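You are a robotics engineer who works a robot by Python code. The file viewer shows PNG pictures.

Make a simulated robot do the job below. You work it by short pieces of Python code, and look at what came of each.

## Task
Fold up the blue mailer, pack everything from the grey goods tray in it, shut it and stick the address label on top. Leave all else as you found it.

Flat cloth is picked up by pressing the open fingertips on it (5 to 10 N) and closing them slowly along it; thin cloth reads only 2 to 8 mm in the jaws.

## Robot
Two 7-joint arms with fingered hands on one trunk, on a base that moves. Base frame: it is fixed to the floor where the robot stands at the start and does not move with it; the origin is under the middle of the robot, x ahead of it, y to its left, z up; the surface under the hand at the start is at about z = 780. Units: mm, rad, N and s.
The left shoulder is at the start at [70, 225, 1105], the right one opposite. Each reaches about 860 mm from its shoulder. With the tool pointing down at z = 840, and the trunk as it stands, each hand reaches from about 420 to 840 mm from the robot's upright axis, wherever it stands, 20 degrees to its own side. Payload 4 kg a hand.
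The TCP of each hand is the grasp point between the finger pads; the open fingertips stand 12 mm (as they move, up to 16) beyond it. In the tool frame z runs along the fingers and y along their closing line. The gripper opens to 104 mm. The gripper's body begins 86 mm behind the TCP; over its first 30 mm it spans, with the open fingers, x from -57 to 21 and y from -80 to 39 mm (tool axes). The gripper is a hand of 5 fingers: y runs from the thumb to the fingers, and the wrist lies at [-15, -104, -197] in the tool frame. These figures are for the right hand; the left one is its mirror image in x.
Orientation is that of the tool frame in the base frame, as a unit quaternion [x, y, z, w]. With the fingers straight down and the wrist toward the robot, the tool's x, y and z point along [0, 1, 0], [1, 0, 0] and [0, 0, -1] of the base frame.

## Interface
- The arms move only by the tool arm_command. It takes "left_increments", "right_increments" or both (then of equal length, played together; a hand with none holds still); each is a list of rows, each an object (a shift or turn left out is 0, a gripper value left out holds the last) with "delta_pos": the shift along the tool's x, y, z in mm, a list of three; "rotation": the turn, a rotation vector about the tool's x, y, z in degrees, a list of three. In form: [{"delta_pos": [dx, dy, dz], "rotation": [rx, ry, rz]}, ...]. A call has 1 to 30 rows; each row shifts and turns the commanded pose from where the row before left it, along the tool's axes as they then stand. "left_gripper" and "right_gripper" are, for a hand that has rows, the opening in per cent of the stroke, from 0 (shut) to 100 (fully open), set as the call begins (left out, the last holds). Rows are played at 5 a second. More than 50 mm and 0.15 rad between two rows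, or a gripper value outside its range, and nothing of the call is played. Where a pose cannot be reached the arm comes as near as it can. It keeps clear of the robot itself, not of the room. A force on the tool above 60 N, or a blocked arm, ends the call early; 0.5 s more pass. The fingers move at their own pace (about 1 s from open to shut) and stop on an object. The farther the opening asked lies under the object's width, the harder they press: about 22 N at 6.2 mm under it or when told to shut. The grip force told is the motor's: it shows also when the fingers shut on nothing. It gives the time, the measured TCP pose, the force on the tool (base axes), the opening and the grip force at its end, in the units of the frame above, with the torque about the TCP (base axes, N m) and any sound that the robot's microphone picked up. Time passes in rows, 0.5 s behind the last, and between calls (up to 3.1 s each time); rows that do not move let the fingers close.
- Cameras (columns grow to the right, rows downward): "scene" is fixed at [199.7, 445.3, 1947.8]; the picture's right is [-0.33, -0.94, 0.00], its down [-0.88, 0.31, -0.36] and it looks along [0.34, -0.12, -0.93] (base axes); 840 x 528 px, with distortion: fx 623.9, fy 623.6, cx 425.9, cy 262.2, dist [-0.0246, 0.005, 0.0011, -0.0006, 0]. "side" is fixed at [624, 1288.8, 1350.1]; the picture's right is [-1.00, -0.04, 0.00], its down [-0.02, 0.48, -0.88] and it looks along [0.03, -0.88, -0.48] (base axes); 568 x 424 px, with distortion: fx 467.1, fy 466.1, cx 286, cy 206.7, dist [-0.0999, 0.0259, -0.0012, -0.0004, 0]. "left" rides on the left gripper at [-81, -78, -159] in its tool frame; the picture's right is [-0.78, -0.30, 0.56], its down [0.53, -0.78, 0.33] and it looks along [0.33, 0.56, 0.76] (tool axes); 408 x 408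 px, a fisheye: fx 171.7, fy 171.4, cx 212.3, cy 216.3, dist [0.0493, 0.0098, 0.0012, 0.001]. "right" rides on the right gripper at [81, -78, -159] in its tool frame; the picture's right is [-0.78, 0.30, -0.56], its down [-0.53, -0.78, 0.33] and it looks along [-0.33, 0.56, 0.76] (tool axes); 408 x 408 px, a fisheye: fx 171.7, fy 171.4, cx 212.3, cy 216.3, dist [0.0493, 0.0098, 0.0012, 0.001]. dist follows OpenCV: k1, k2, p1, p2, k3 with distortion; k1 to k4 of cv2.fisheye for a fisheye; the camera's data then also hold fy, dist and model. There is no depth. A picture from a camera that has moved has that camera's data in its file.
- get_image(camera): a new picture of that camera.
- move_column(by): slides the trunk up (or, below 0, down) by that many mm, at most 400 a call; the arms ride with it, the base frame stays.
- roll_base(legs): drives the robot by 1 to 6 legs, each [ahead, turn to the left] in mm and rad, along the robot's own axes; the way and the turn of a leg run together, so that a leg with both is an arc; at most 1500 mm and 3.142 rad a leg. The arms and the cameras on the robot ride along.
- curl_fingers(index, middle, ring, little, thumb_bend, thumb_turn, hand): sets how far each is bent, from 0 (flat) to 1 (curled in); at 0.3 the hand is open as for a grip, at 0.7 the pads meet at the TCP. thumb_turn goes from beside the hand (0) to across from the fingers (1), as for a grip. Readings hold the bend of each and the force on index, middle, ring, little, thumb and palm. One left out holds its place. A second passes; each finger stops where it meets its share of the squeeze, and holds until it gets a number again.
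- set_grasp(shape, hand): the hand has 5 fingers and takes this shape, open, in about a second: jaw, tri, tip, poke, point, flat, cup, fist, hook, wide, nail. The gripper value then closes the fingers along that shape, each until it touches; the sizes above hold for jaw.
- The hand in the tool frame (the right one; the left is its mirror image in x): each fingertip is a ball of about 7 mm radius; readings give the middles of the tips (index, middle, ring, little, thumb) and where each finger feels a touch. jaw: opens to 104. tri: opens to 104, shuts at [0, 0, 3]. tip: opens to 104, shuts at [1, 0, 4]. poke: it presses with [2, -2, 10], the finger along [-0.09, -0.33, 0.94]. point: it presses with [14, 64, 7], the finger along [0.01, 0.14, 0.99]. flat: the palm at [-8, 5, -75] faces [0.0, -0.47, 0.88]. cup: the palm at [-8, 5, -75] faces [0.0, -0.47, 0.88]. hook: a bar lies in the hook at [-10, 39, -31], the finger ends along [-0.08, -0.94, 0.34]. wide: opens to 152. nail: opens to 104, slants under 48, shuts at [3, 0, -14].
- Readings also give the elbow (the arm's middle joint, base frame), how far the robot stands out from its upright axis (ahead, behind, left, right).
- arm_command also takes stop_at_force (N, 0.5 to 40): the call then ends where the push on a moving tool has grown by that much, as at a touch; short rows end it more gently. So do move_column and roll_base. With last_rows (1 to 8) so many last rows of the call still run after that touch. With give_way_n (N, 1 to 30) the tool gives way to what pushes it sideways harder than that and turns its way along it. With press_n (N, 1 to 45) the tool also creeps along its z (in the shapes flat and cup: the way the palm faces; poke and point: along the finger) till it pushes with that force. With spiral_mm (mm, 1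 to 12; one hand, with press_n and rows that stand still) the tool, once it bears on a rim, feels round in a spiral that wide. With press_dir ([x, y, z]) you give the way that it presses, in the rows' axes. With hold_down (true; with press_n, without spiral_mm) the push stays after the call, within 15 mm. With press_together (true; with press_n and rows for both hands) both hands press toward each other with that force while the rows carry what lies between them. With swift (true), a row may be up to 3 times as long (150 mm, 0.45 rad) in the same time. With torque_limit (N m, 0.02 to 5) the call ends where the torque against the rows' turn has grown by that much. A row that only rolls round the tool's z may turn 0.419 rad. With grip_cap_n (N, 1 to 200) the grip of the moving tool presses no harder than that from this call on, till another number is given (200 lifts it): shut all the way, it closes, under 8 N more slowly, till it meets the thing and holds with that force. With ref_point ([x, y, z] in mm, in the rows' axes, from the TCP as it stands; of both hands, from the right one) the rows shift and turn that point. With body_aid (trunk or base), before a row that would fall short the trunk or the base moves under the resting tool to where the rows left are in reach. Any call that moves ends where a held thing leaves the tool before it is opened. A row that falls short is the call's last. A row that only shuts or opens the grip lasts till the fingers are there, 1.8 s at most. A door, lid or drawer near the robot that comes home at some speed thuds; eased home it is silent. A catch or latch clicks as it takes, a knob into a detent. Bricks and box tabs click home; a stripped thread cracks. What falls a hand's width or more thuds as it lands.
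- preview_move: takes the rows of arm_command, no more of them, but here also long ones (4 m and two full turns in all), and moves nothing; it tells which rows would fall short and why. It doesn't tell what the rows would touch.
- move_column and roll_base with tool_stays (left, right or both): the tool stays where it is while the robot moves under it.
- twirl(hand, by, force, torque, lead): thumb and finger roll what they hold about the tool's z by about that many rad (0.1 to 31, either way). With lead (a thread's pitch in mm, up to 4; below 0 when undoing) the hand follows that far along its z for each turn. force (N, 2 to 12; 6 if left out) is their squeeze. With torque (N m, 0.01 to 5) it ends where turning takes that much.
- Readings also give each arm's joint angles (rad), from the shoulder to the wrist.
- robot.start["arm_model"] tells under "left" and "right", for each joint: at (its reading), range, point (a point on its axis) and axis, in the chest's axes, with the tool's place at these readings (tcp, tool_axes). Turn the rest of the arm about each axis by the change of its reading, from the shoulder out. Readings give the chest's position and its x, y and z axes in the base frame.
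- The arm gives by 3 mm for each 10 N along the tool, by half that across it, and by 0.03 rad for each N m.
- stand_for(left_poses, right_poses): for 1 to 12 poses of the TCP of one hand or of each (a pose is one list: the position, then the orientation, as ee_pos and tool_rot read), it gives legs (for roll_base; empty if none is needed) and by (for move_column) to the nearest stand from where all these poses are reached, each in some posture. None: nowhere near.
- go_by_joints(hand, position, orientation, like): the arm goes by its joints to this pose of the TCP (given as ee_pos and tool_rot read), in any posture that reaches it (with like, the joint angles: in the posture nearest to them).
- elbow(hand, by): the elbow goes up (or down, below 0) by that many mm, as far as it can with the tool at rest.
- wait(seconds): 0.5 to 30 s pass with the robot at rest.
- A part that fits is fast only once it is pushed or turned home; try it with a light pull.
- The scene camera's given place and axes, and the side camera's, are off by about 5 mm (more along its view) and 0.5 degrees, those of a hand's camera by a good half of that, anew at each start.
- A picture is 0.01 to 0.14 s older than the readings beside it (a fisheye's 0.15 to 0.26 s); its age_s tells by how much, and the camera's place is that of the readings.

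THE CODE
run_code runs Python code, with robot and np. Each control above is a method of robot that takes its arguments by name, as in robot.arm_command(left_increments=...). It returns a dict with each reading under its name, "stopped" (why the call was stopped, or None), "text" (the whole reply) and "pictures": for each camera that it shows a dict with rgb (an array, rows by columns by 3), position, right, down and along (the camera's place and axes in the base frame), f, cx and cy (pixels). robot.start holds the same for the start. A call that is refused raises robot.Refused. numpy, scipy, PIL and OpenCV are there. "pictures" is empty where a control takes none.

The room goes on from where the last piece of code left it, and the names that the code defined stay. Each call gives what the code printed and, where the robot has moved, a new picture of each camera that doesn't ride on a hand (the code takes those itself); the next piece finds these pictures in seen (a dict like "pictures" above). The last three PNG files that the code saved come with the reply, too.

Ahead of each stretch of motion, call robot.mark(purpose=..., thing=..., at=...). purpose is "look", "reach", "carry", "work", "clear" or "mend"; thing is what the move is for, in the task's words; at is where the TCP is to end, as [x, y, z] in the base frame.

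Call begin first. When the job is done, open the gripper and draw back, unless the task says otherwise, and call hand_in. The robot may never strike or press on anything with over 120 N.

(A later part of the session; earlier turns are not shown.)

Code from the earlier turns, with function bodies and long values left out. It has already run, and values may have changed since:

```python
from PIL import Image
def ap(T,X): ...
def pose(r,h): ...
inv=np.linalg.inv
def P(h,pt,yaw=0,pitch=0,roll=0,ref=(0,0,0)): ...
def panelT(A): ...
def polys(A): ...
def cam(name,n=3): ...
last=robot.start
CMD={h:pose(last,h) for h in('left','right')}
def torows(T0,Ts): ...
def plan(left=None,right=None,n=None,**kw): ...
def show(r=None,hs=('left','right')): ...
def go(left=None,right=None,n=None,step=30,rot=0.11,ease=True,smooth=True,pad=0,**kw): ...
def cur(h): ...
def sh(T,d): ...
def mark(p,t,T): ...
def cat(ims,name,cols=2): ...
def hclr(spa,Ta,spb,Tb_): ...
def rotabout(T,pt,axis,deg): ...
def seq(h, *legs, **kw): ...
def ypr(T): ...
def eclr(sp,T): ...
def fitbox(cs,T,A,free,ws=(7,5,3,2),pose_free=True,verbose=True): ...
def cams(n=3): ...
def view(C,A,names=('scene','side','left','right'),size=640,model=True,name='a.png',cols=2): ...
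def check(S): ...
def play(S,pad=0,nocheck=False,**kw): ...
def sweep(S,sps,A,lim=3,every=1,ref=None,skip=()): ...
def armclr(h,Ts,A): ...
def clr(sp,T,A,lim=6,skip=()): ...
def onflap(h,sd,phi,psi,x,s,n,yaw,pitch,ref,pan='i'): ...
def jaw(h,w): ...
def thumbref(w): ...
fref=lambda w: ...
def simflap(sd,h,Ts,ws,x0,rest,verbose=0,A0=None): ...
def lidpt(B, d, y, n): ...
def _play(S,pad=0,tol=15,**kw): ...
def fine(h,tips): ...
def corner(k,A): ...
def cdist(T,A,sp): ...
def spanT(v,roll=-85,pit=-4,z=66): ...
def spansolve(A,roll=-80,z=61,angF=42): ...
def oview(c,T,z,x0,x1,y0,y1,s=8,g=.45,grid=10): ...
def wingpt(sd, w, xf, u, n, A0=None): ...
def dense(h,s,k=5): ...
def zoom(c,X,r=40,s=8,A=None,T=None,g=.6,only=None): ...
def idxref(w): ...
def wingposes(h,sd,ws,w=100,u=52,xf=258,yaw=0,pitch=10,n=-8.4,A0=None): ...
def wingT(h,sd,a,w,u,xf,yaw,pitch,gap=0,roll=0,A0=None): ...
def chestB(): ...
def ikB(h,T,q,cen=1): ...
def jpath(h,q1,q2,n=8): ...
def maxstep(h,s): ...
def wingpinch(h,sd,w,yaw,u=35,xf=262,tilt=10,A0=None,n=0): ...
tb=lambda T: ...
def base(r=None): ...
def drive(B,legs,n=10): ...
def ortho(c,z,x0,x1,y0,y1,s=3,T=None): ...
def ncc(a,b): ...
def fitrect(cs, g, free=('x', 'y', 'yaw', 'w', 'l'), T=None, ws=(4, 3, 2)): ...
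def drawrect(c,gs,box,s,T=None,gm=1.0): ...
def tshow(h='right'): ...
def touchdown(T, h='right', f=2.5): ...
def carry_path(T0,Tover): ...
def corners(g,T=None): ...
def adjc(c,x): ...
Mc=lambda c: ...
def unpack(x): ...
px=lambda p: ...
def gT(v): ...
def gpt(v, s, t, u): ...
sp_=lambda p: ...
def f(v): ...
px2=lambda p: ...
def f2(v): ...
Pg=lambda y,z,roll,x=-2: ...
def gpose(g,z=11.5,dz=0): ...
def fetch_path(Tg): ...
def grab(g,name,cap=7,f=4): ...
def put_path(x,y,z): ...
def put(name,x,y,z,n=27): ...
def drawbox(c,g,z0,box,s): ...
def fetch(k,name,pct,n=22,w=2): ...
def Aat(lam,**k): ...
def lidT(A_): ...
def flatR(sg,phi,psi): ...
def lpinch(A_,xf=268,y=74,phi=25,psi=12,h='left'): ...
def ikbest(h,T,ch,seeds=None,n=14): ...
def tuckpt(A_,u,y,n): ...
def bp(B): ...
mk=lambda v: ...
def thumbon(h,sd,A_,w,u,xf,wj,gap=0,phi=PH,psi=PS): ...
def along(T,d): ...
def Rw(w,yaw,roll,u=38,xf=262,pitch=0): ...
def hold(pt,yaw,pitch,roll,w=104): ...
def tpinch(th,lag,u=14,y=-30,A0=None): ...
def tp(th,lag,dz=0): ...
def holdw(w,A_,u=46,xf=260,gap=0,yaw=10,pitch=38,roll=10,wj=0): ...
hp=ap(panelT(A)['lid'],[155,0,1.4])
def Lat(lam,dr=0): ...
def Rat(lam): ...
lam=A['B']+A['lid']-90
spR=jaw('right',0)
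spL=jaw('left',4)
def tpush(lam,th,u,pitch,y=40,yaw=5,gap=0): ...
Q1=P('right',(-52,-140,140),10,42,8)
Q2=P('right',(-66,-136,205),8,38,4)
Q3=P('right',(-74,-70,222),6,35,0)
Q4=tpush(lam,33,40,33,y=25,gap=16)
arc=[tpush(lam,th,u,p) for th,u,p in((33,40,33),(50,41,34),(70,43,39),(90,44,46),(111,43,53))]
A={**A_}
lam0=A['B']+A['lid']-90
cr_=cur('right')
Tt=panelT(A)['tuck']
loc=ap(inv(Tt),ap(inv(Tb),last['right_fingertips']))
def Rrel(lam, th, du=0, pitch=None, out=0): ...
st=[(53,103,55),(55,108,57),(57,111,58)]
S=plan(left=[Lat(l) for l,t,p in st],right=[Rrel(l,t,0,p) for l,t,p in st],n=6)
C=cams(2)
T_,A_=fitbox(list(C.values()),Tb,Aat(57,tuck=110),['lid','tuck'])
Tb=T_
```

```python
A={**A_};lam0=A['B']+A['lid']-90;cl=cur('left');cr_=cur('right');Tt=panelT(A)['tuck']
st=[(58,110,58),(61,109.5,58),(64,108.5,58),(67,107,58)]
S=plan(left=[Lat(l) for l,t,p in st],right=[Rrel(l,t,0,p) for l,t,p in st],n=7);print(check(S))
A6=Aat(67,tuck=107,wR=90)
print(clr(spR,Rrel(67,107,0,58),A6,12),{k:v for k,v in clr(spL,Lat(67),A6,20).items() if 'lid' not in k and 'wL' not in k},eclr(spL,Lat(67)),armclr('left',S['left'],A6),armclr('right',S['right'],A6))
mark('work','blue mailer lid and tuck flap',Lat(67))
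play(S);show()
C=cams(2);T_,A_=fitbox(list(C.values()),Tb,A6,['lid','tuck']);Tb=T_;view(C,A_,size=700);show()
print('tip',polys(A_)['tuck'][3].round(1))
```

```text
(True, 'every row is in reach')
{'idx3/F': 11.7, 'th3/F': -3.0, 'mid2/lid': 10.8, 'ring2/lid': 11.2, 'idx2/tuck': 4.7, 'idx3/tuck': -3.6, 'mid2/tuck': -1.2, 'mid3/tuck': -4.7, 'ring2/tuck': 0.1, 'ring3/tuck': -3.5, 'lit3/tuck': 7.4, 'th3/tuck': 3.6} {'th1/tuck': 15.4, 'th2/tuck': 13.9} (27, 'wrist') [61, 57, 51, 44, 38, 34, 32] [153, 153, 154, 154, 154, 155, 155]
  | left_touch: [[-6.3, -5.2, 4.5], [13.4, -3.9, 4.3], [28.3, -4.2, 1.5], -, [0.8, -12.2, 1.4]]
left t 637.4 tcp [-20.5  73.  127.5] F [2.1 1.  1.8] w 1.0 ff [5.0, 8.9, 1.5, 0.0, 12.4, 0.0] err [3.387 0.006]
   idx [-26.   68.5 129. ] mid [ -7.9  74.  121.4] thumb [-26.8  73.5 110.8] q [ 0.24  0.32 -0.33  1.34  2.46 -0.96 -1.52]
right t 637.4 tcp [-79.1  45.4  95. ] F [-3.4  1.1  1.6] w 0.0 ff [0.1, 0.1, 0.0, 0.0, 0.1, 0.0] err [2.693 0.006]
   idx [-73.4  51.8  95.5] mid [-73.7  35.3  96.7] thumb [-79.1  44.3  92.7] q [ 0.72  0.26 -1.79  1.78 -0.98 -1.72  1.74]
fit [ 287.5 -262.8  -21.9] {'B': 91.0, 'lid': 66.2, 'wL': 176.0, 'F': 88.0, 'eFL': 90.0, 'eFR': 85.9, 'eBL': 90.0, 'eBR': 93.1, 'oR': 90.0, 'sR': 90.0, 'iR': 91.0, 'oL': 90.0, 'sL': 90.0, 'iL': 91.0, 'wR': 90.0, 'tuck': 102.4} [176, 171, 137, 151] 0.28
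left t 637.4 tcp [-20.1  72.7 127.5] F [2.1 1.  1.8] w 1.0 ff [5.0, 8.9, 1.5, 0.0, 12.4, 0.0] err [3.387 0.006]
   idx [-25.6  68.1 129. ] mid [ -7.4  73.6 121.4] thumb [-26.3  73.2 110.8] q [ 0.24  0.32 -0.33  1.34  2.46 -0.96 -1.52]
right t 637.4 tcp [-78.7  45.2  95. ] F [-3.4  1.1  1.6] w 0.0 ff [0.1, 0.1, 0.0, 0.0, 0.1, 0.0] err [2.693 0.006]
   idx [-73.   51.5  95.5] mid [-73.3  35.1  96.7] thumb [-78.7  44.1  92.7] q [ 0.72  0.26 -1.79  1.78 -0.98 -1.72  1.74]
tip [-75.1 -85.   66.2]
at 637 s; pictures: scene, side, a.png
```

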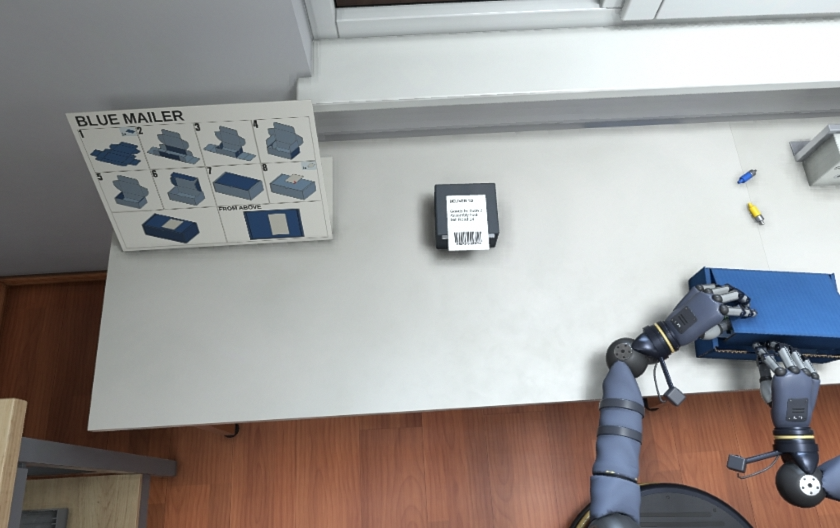

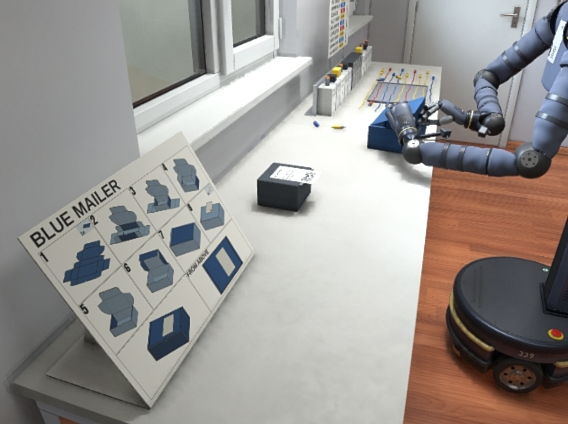

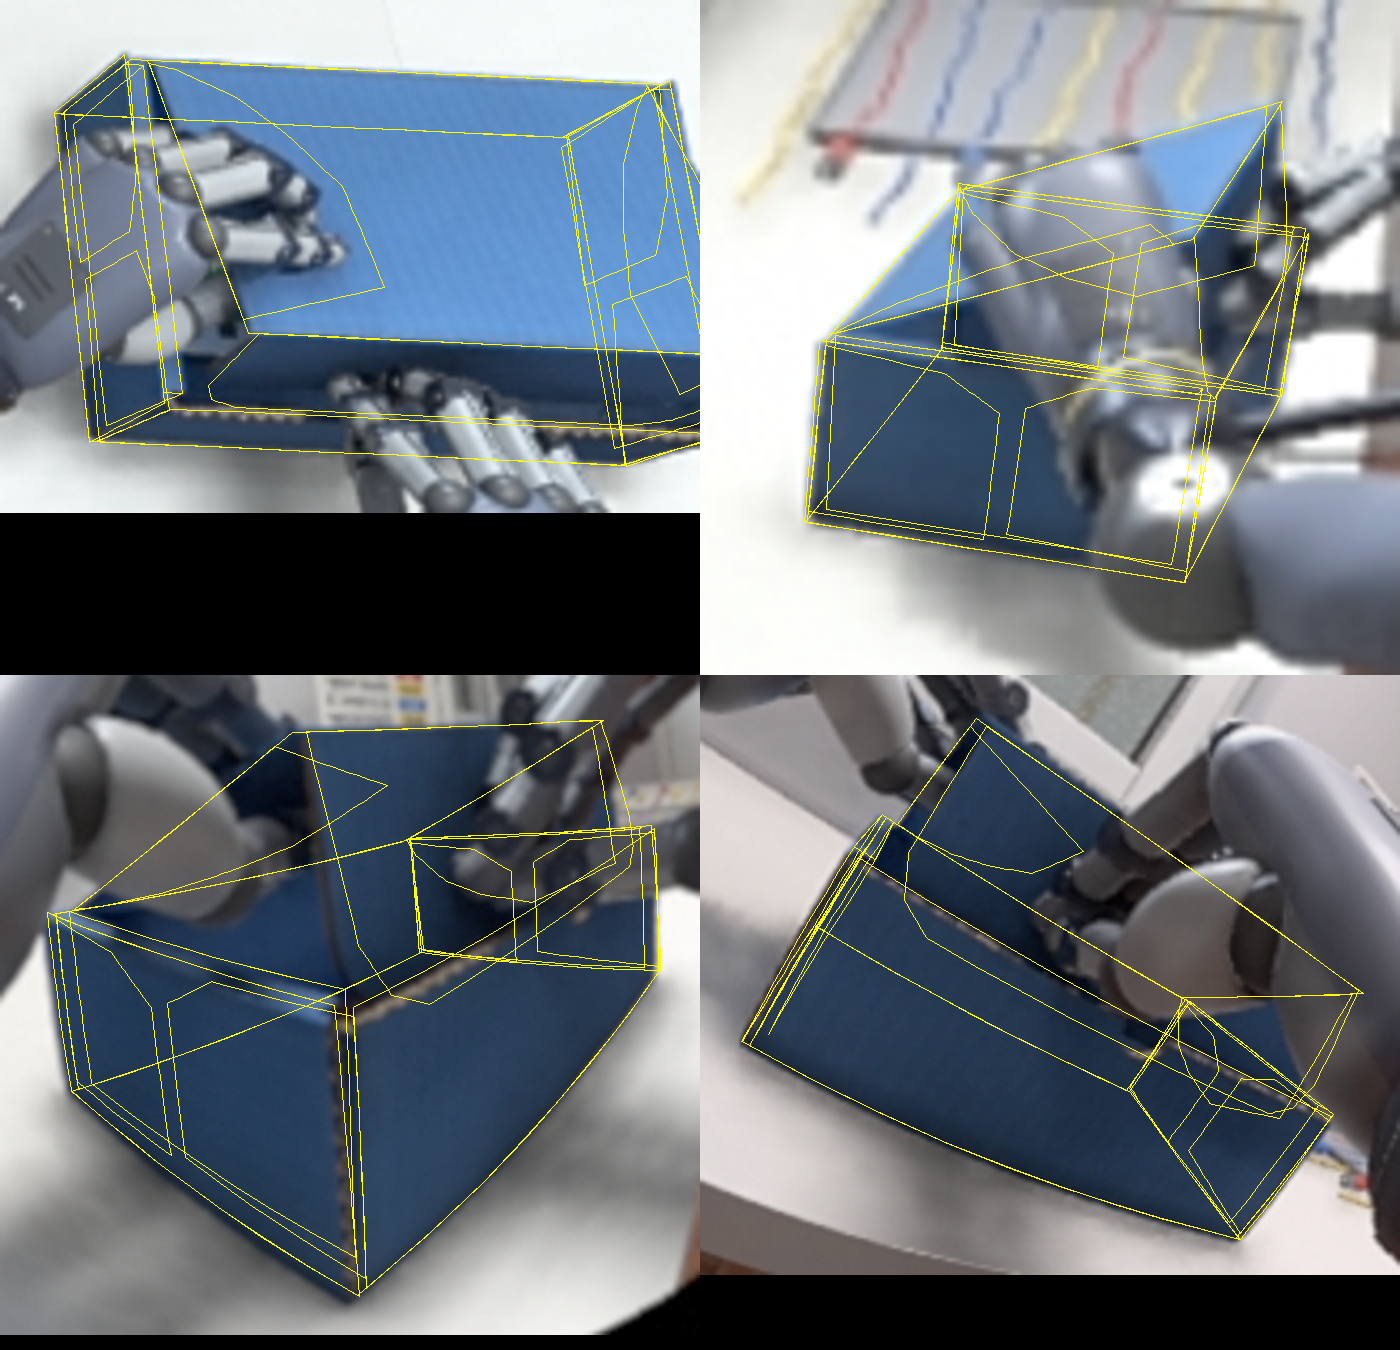

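```python
A={**A_,'tuck':101};lam=A['B']+A['lid']-90
def lpress(lam,r,y,pitch,yaw=3,gap=0):
    A_=Aat(lam);Tl=lidT(A_);nrm=-Tl[:3,2];p0=ap(Tl,[155+r,y,1.4])
    T=P('right',p0+nrm*8.4,yaw,pitch,0,ref=thumbref(0))
    m=[i for i,k in enumerate(spR[0]) if k[-1] in '23'];X=ap(T,spR[1][m]);d=((X-p0)@nrm-spR[2][m]-1.4).min()
    return sh(T,nrm*(gap-d))
c0=cur('right')
Q1=P('right',c0[:3,3]+[-13,-2,12],5,54,0);Q2=P('right',(-86,28,150),4,36,0);Q3=lpress(lam,132,10,20,gap=14);Q4=lpress(lam,132,5,16,gap=0.5)
S=plan(right=[Q1,Q2,Q3,Q4],n=10);print(check(S),Q4[:3,3].round())
sweep({'right':S['right']},{'right':spR},A,lim=7)
print(min(hclr(spR,inv(Tb)@T,spL,cur('left')) for T in S['right']))
for l in (75,83,90,92):
    T=lpress(l,132,5,16-(l-67)*.2);print(l,T[:3,3].round(),clr(spR,T,Aat(l,tuck=90),8))
cl=cur('left');tl=inv(Tb)@pose(last,'left');print(tl[:3,:3].round(2))
for d in (0,15,30,45,60,80):
    T=sh(tl,(0,d,0));print(d,{k:v for k,v in clr(jaw('left',22),T,A,12).items() if 'wL' not in k},eclr(jaw('left',22),T))
```

```text
(True, 'every row is in reach') [-35.   5. 144.]
0 ('right', [-85.0, 44.0, 98.0], {'th3/F': 4.6, 'idx3/tuck': 0.3, 'mid2/tuck': 3.7, 'mid3/tuck': -1.1, 'ring2/tuck': 5.0, 'ring3/tuck': 0.1, 'th3/tuck': 6.4}, (82, 'th3'))
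1 ('right', [-90.0, 43.0, 106.0], {'mid3/tuck': 5.3, 'ring3/tuck': 6.1}, (90, 'th3'))
9 ('right', [-35.0, 5.0, 144.0], {'th3/lid': 0.5}, (131, 'th3'))
(40, 'idx3', 'idx3')
75 [-42.   5. 126.] {'idx3/lid': 6.8, 'mid3/lid': 6.8, 'th3/lid': 0.0}
83 [-46.   5. 108.] {'idx3/lid': 4.4, 'mid3/lid': 4.3, 'th3/lid': -0.0}
90 [-48.   5.  92.] {'idx3/lid': 2.3, 'mid3/lid': 2.0, 'ring3/lid': 5.6, 'th3/lid': 0.0}
92 [-48.   5.  87.] {'idx3/lid': 1.6, 'mid3/lid': 1.3, 'ring3/lid': 4.8, 'th3/lid': 0.0}
[[ 0.86  0.44  0.24]
 [ 0.32 -0.11 -0.94]
 [-0.39  0.89 -0.24]]
0 {'th1/lid': 10.2, 'th2/lid': 6.6, 'th3/lid': 4.0} (28, 'wrist')
15 {'th2/lid': 6.8, 'th3/lid': 4.0} (28, 'wrist')
30 {'th2/lid': 10.7, 'th3/lid': 4.0} (28, 'wrist')
45 {'th3/lid': 5.4} (28, 'wrist')
60 {} (28, 'wrist')
80 {} (28, 'wrist')
at 637 s; pictures: scene, side
```

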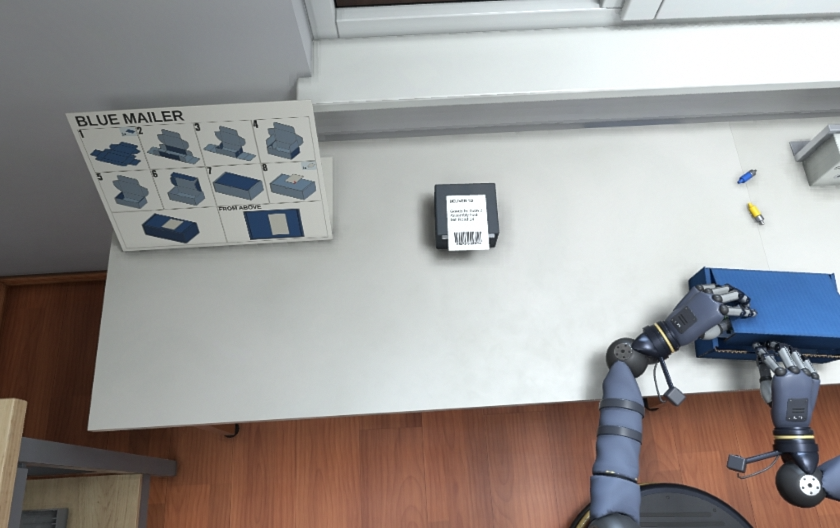

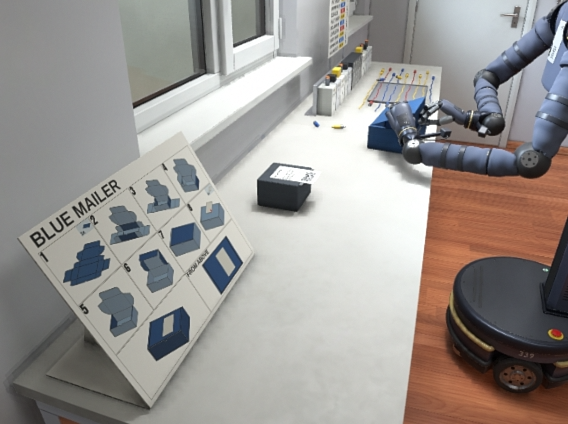

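```python
Q4=lpress(lam,134,5,14,gap=-1.5)
mark('reach','blue mailer lid',Q4)
go(right=[Q1,Q2,Q3,Q4],n=10);show()
cl=cur('left')
L1=sh(cl,(0,4,0));L2=sh(cl,(0,35,-1));L3=sh(cl,(0,75,0))
mark('clear','blue mailer lid',L3)
s=seq('left',([L1],2),([L2,L3],7))
play({'left':s},left_gripper=20);show()
C=cams(2);T_,A_=fitbox(list(C.values()),Tb,{**A,'wL':92},['lid','wL']);Tb=T_;view(C,A_,size=700);show()
```

```text
| left_touch: [[-6.2, -5.2, 3.6], [12.2, -5.0, 3.2], [27.0, -4.7, -0.1], -, [0.5, -13.8, 1.8]]
left t 639.7 tcp [-19.7  72.8 127.8] F [1.9 1.1 3.2] w 0.0 ff [6.9, 8.3, 1.7, 0.0, 12.7, 0.0] err [3.574 0.008]
   idx [-25.2  68.2 129.3] mid [ -9.1  73.1 122.2] thumb [-25.9  73.2 111.1] q [ 0.24  0.32 -0.33  1.34  2.46 -0.96 -1.52]
right t 639.7 tcp [-36.1   5.8 141.9] F [-0.1  0.2  0.1] w 0.0 ff [0.0, 0.0, 0.0, 0.0, 0.0, 0.0] err [1.403 0.003]
   idx [-31.8  12.  138. ] mid [-30.9  -4.4 139.7] thumb [-37.4   3.7 141. ] q [ 0.89  0.37 -1.25  2.03  0.11 -1.67  1.28]
left t 642.0 tcp [-19.3 150.5 125.1] F [ 0.1 -0.8  0.1] w 21.7 ff [0.0, 0.1, 0.0, 0.1, 0.0, 0.0] err [0.956 0.003]
   idx [-15.4 142.4 141.9] mid [ -1.  148.7 134.7] thumb [-25.9 149.8 108.5] q [ 0.24  0.39 -0.21  1.27  2.46 -1.12 -1.46]
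right t 642.0 tcp [-35.9   6.  142.1] F [-0.1 -0.3  0.7] w 0.0 ff [0.0, 0.1, 0.0, 0.0, 0.1, 0.0] err [1.656 0.003]
   idx [-31.5  12.2 138.2] mid [-30.7  -4.2 139.9] thumb [-37.2   3.9 141.2] q [ 0.89  0.37 -1.25  2.03  0.11 -1.67  1.28]
fit [ 288.  -261.5  -22. ] {'B': 91.0, 'lid': 64.9, 'wL': 94.0, 'F': 88.0, 'eFL': 90.0, 'eFR': 85.9, 'eBL': 90.0, 'eBR': 93.1, 'oR': 90.0, 'sR': 90.0, 'iR': 91.0, 'oL': 90.0, 'sL': 90.0, 'iL': 91.0, 'wR': 90.0, 'tuck': 101.0} [211, 179, 218, 181] 0.43
left t 642.0 tcp [-19.5 149.  125.1] F [ 0.1 -0.8  0.1] w 21.7 ff [0.0, 0.1, 0.0, 0.1, 0.0, 0.0] err [0.956 0.003]
   idx [-15.6 140.8 141.9] mid [ -1.2 147.2 134.7] thumb [-26.1 148.2 108.5] q [ 0.24  0.39 -0.21  1.27  2.46 -1.12 -1.46]
right t 642.0 tcp [-35.9   4.4 142.1] F [-0.1 -0.3  0.7] w 0.0 ff [0.0, 0.1, 0.0, 0.0, 0.1, 0.0] err [1.656 0.003]
   idx [-31.6  10.7 138.2] mid [-30.7  -5.7 139.9] thumb [-37.2   2.3 141.2] q [ 0.89  0.37 -1.25  2.03  0.11 -1.67  1.28]
at 642 s; pictures: scene, side, a.png
```

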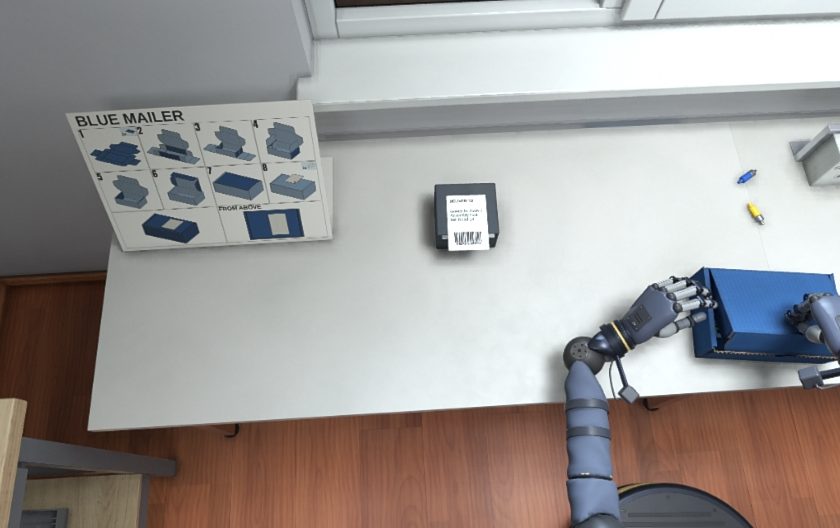

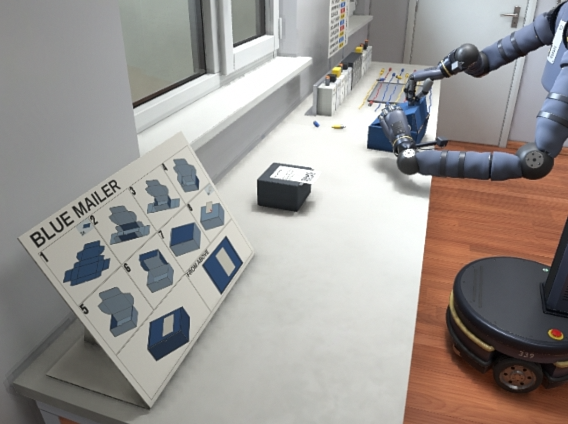

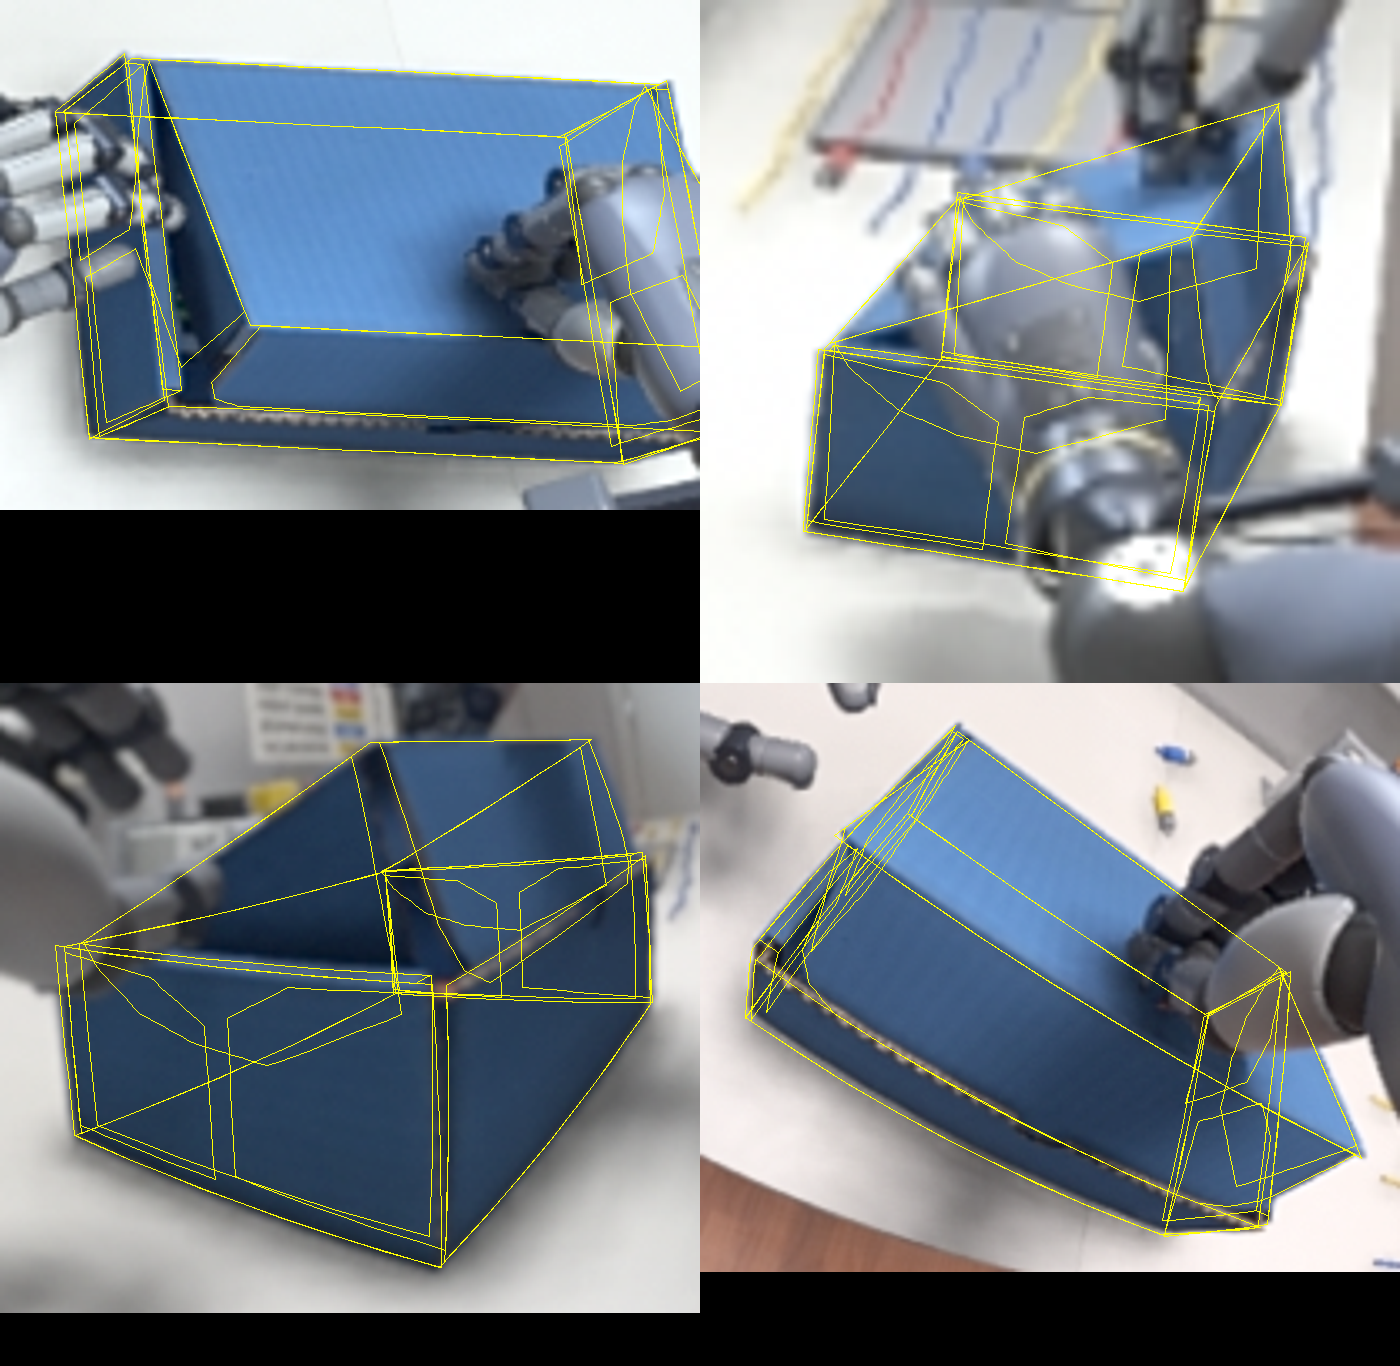

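```python
A={**A_};lam0=A['B']+A['lid']-90;c0=cur('right');p0=ap(c0,(0,2,3))
def prs(l):
    p=ap(rotabout(np.eye(4),hp,(0,-1,0),l-lam0),p0);return P('right',p,3,14-(l-lam0)*.25,0,ref=(0,2,3))
W=[prs(l) for l in (72,78,84,89,92.5)];print([T[:3,3].round(1) for T in W])
mark('work','blue mailer lid',W[-1])
go(right=W,n=12,stop_at_force=14,pad=2);show()
C=cams(2);T_,A_=fitbox(list(C.values()),Tb,Aat(90,tuck=90,wL=90,wR=90),['lid']);Tb=T_;view(C,A_,size=700);show()
```

```text
[array([-42.9,   3.3, 130.4]), array([-47.3,   3.3, 118. ]), array([-50.4,   3.3, 105.2]), array([-51.9,   3.3,  94.4]), array([-52.4,   3.3,  86.7])]
  | left_mean force: [0.28, -0.2, -0.48]
  | right_mean force: [0.94, -0.26, 2.14]
left t 645.3 tcp [-19.4 149.1 124.9] F [0.3 0.1 0.2] w 21.7 ff [0.0, 0.0, 0.0, 0.1, 0.1, 0.0] err [1.213 0.003]
   idx [-15.5 140.9 141.7] mid [ -1.  147.2 134.6] thumb [-25.9 148.3 108.3] q [ 0.24  0.39 -0.21  1.26  2.46 -1.12 -1.46]
right t 645.3 tcp [-53.3   3.6  88.8] F [-0.1 -0.4  1.4] w 0.0 ff [0.0, 0.1, 0.1, 0.0, 0.0, 0.0] err [2.301 0.008]
   idx [-48.2   9.8  84.2] mid [-48.5  -8.4  85.9] thumb [-53.6   0.4  87.9] q [ 0.82  0.37 -1.27  1.97  0.15 -1.62  1.3 ]
fit [ 288.1 -261.   -22.1] {'B': 91.0, 'lid': 90.8, 'wL': 90.0, 'F': 88.0, 'eFL': 90.0, 'eFR': 85.9, 'eBL': 90.0, 'eBR': 93.1, 'oR': 90.0, 'sR': 90.0, 'iR': 91.0, 'oL': 90.0, 'sL': 90.0, 'iL': 91.0, 'wR': 90.0, 'tuck': 90.0} [193, 153, 191, 194] 0.27
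left t 645.3 tcp [-19.5 148.6 124.9] F [0.3 0.1 0.2] w 21.7 ff [0.0, 0.0, 0.0, 0.1, 0.1, 0.0] err [1.213 0.003]
   idx [-15.6 140.5 141.7] mid [ -1.2 146.8 134.6] thumb [-26.1 147.8 108.3] q [ 0.24  0.39 -0.21  1.26  2.46 -1.12 -1.46]
right t 645.3 tcp [-53.2   3.1  88.8] F [-0.1 -0.4  1.4] w 0.0 ff [0.0, 0.1, 0.1, 0.0, 0.0, 0.0] err [2.301 0.008]
   idx [-48.1   9.3  84.2] mid [-48.4  -8.9  85.9] thumb [-53.5  -0.1  87.9] q [ 0.82  0.37 -1.27  1.97  0.15 -1.62  1.3 ]
at 645 s; pictures: scene, side, a.png
```

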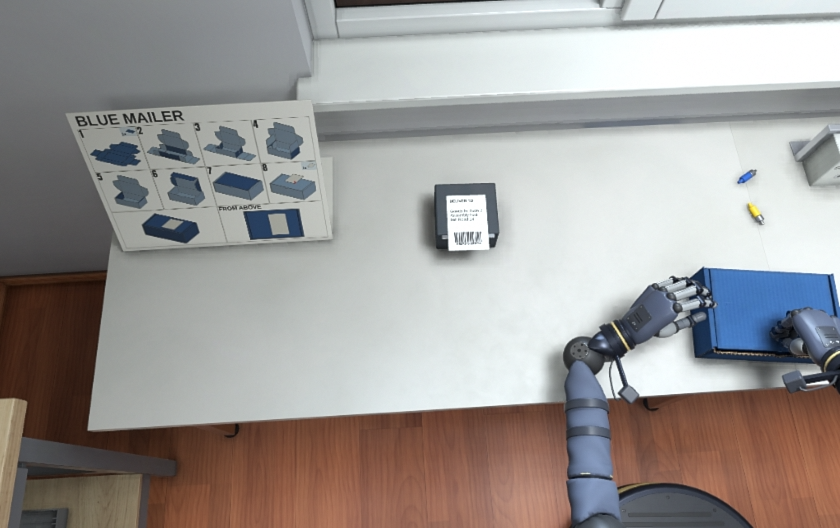

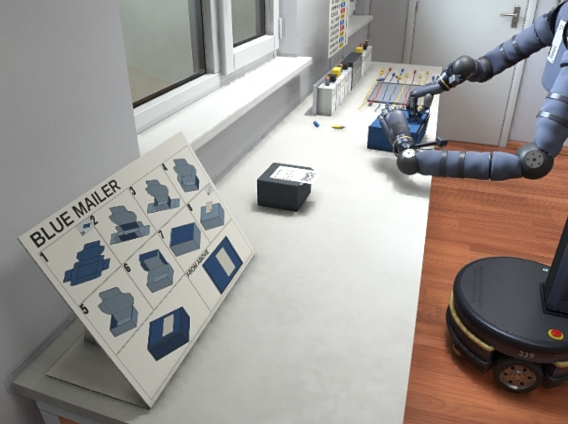

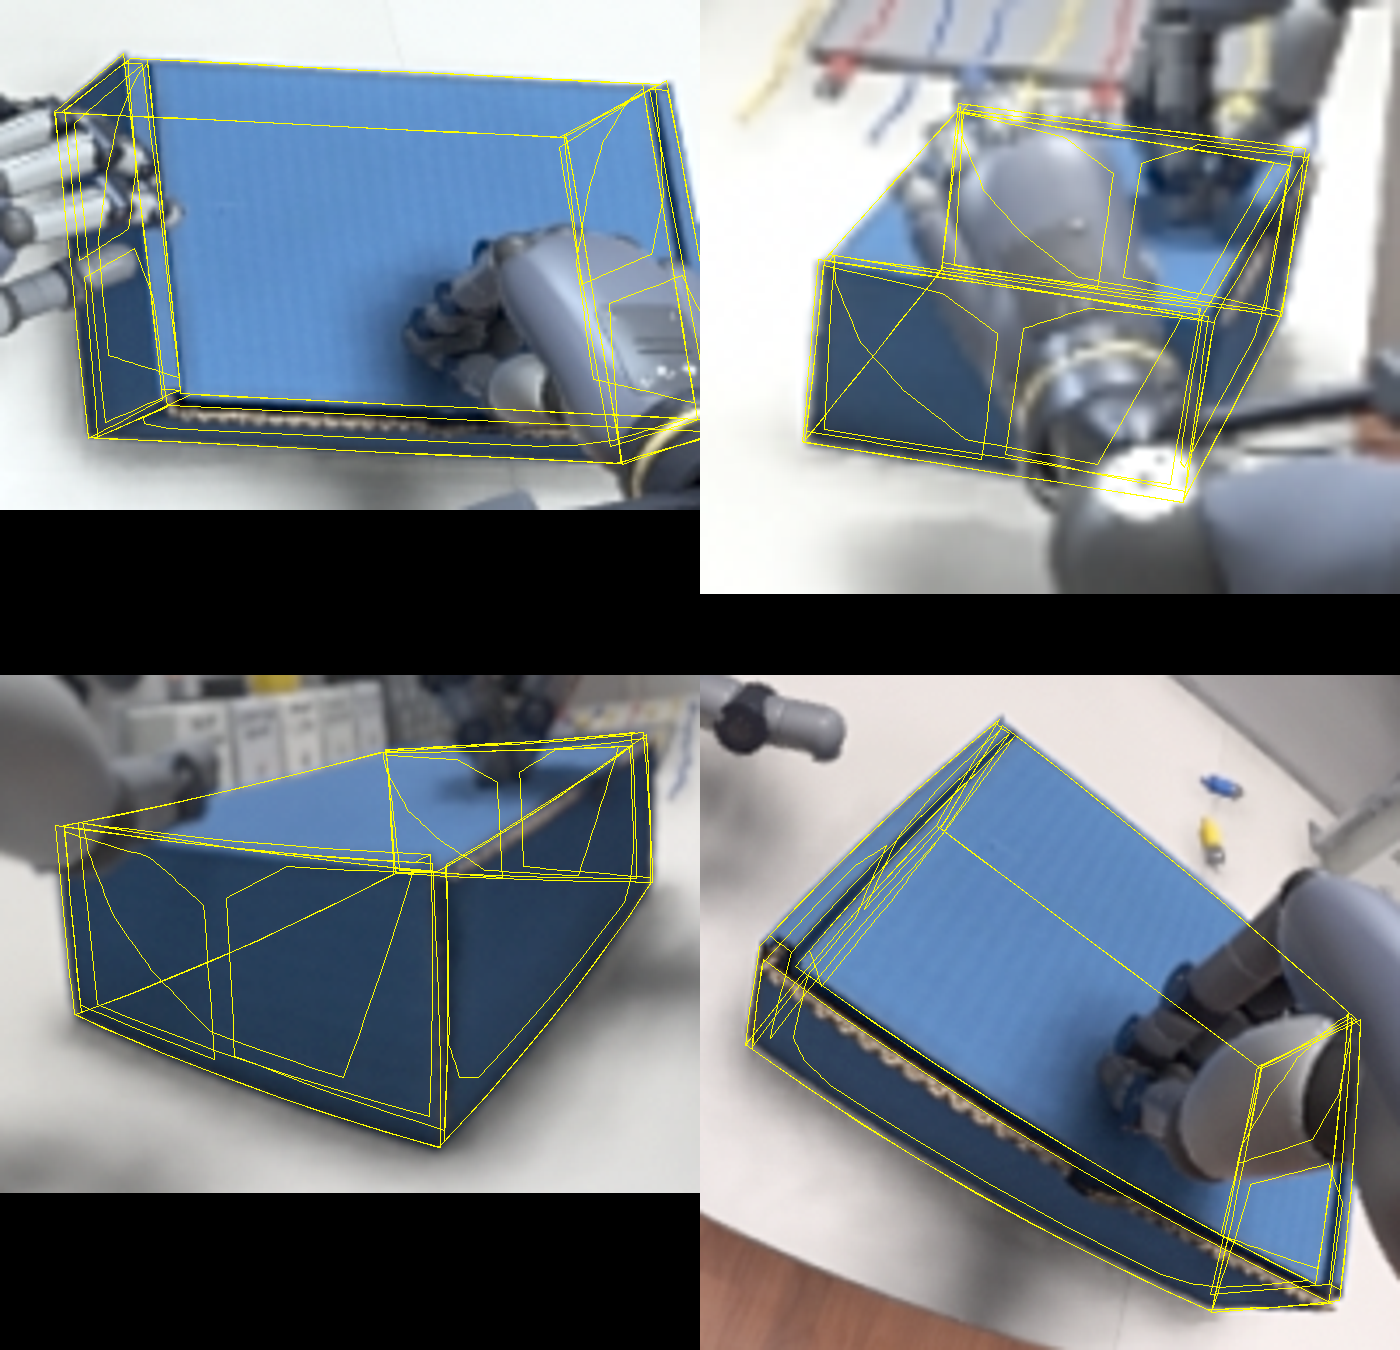

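```python
c0=cur('right');W=sh(c0,(0,0,-6))
mark('work','blue mailer lid',W)
go(right=[W],n=4,stop_at_force=7,pad=2,ease=False);show(hs=['right'])
C=cams(2);T_,A_=fitbox(list(C.values()),Tb,Aat(91,tuck=90,wL=90,wR=90),['lid'])
c0=cur('right');W1=sh(c0,(0,-2,25));W2=P('right',(-45,-45,160),3,10,0)
mark('clear','blue mailer lid',W2)
go(right=[W1,W2],n=6);show(hs=['right'])
C=cams(3);T_,A_=fitbox(list(C.values()),Tb,Aat(89,tuck=90,wL=90,wR=90),['lid']);Tb=T_;view(C,A_,size=800,model=False)
```

```text
STOPPED: stopped in row 5 (right hand): the force on the tool changed by as much as was asked; the commanded pose now lies on the row's line, as far along as the tool got
right t 646.8 tcp [-53.    4.1  86.7] F [-0.2  0.3  2.1] w 0.0 ff [0.0, 0.0, 0.0, 0.0, 0.0, 0.0] err [0. 0.]
   idx [-48.8  10.4  82. ] mid [-48.7  -7.3  83.7] thumb [-53.4   0.8  85.8] q [ 0.81  0.37 -1.27  1.97  0.14 -1.61  1.3 ]
fit [ 287.8 -261.7  -22.2] {'B': 91.0, 'lid': 91.6, 'wL': 90.0, 'F': 88.0, 'eFL': 90.0, 'eFR': 85.9, 'eBL': 90.0, 'eBR': 93.1, 'oR': 90.0, 'sR': 90.0, 'iR': 91.0, 'oL': 90.0, 'sL': 90.0, 'iL': 91.0, 'wR': 90.0, 'tuck': 90.0} [190, 152, 198, 196] 0.28
right t 648.4 tcp [-44.4 -45.5 161.7] F [-0.1  0.7 -0.5] w 0.0 ff [0.0, 0.0, 0.0, 0.1, 0.0, 0.0] err [1.872 0.006]
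   idx [-38.4 -39.3 157.6] mid [-39.9 -56.9 158.9] thumb [-44.7 -48.8 160.8] q [ 0.89  0.5  -1.14  2.15  0.27 -1.7   1.22]
fit [ 288.  -261.   -22.1] {'B': 91.0, 'lid': 90.5, 'wL': 90.0, 'F': 88.0, 'eFL': 90.0, 'eFR': 85.9, 'eBL': 90.0, 'eBR': 93.1, 'oR': 90.0, 'sR': 90.0, 'iR': 91.0, 'oL': 90.0, 'sL': 90.0, 'iL': 91.0, 'wR': 90.0, 'tuck': 90.0} [223, 175, 205, 225] 0.41
at 648 s; pictures: scene, side, a.png
```

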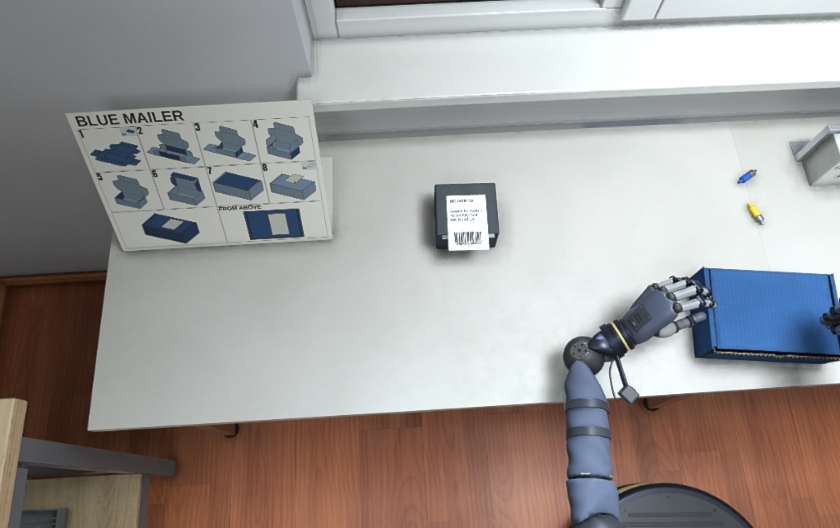

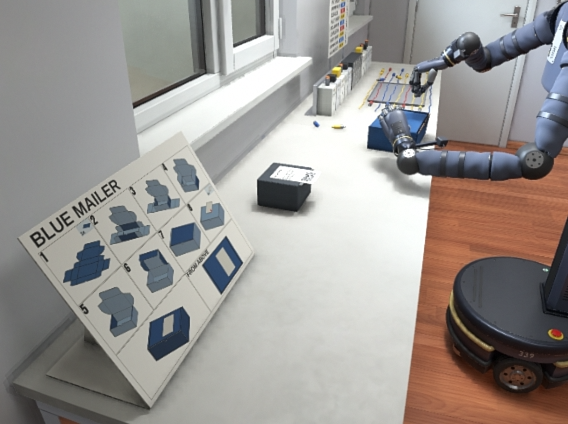

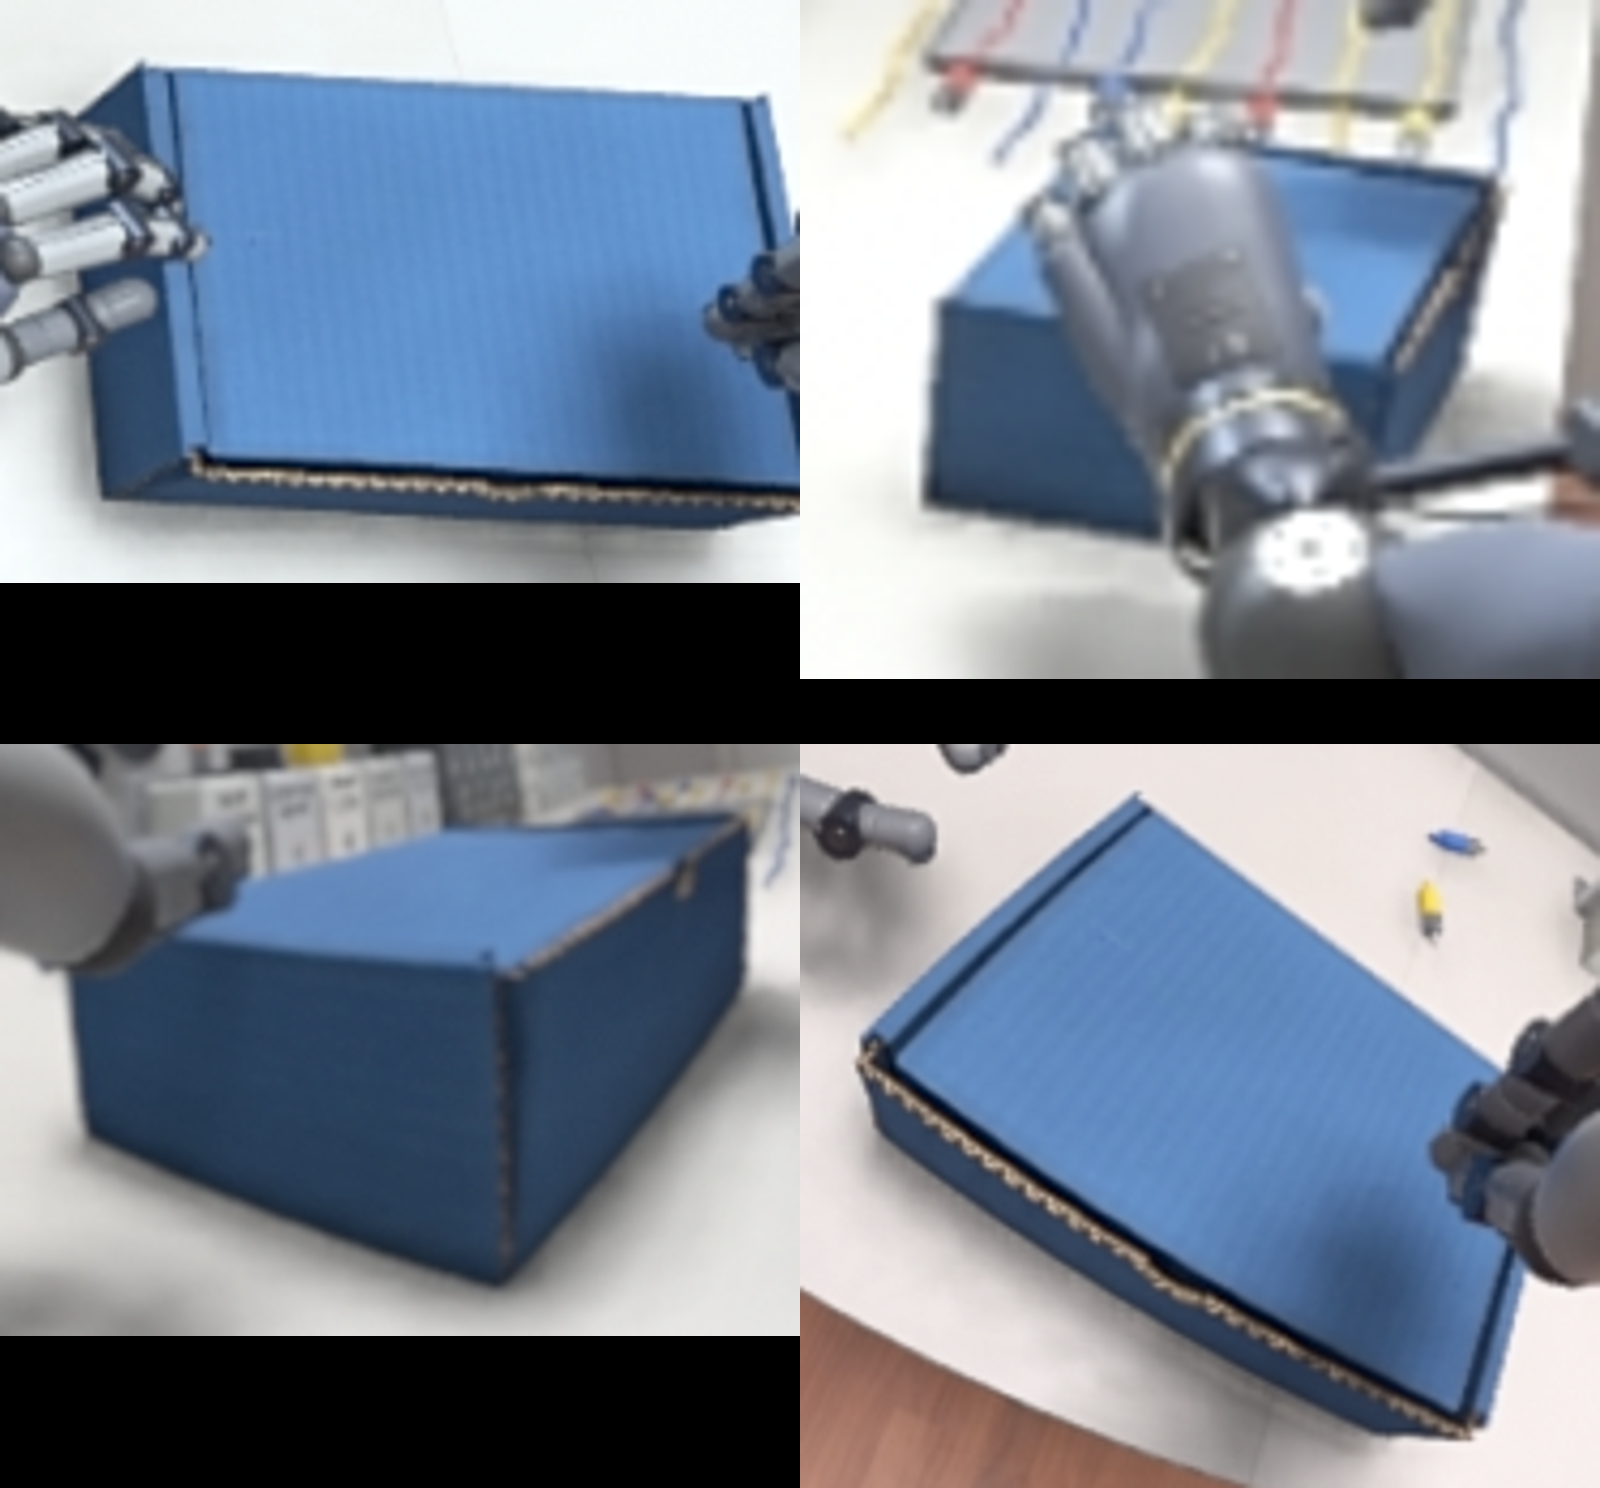

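```python
A={**A_}
cs=cam('scene',8);cd=cam('side',8)
def crop(c,b,s,g=1):
    im=Image.fromarray(np.clip(255*(np.asarray(c['rgb'],float)/255)**g,0,255).astype('uint8')).crop(b);return im.resize((int(im.width*s),int(im.height*s)),Image.LANCZOS)
cat([crop(cs,(420,170,515,265),8),crop(cd,(245,150,330,220),9),crop(cs,(225,120,335,245),6.5,1.5),crop(cd,(165,185,260,310),6.5,1.3)],'a.png',2)
```

```text
at 648 s; pictures: a.png
```

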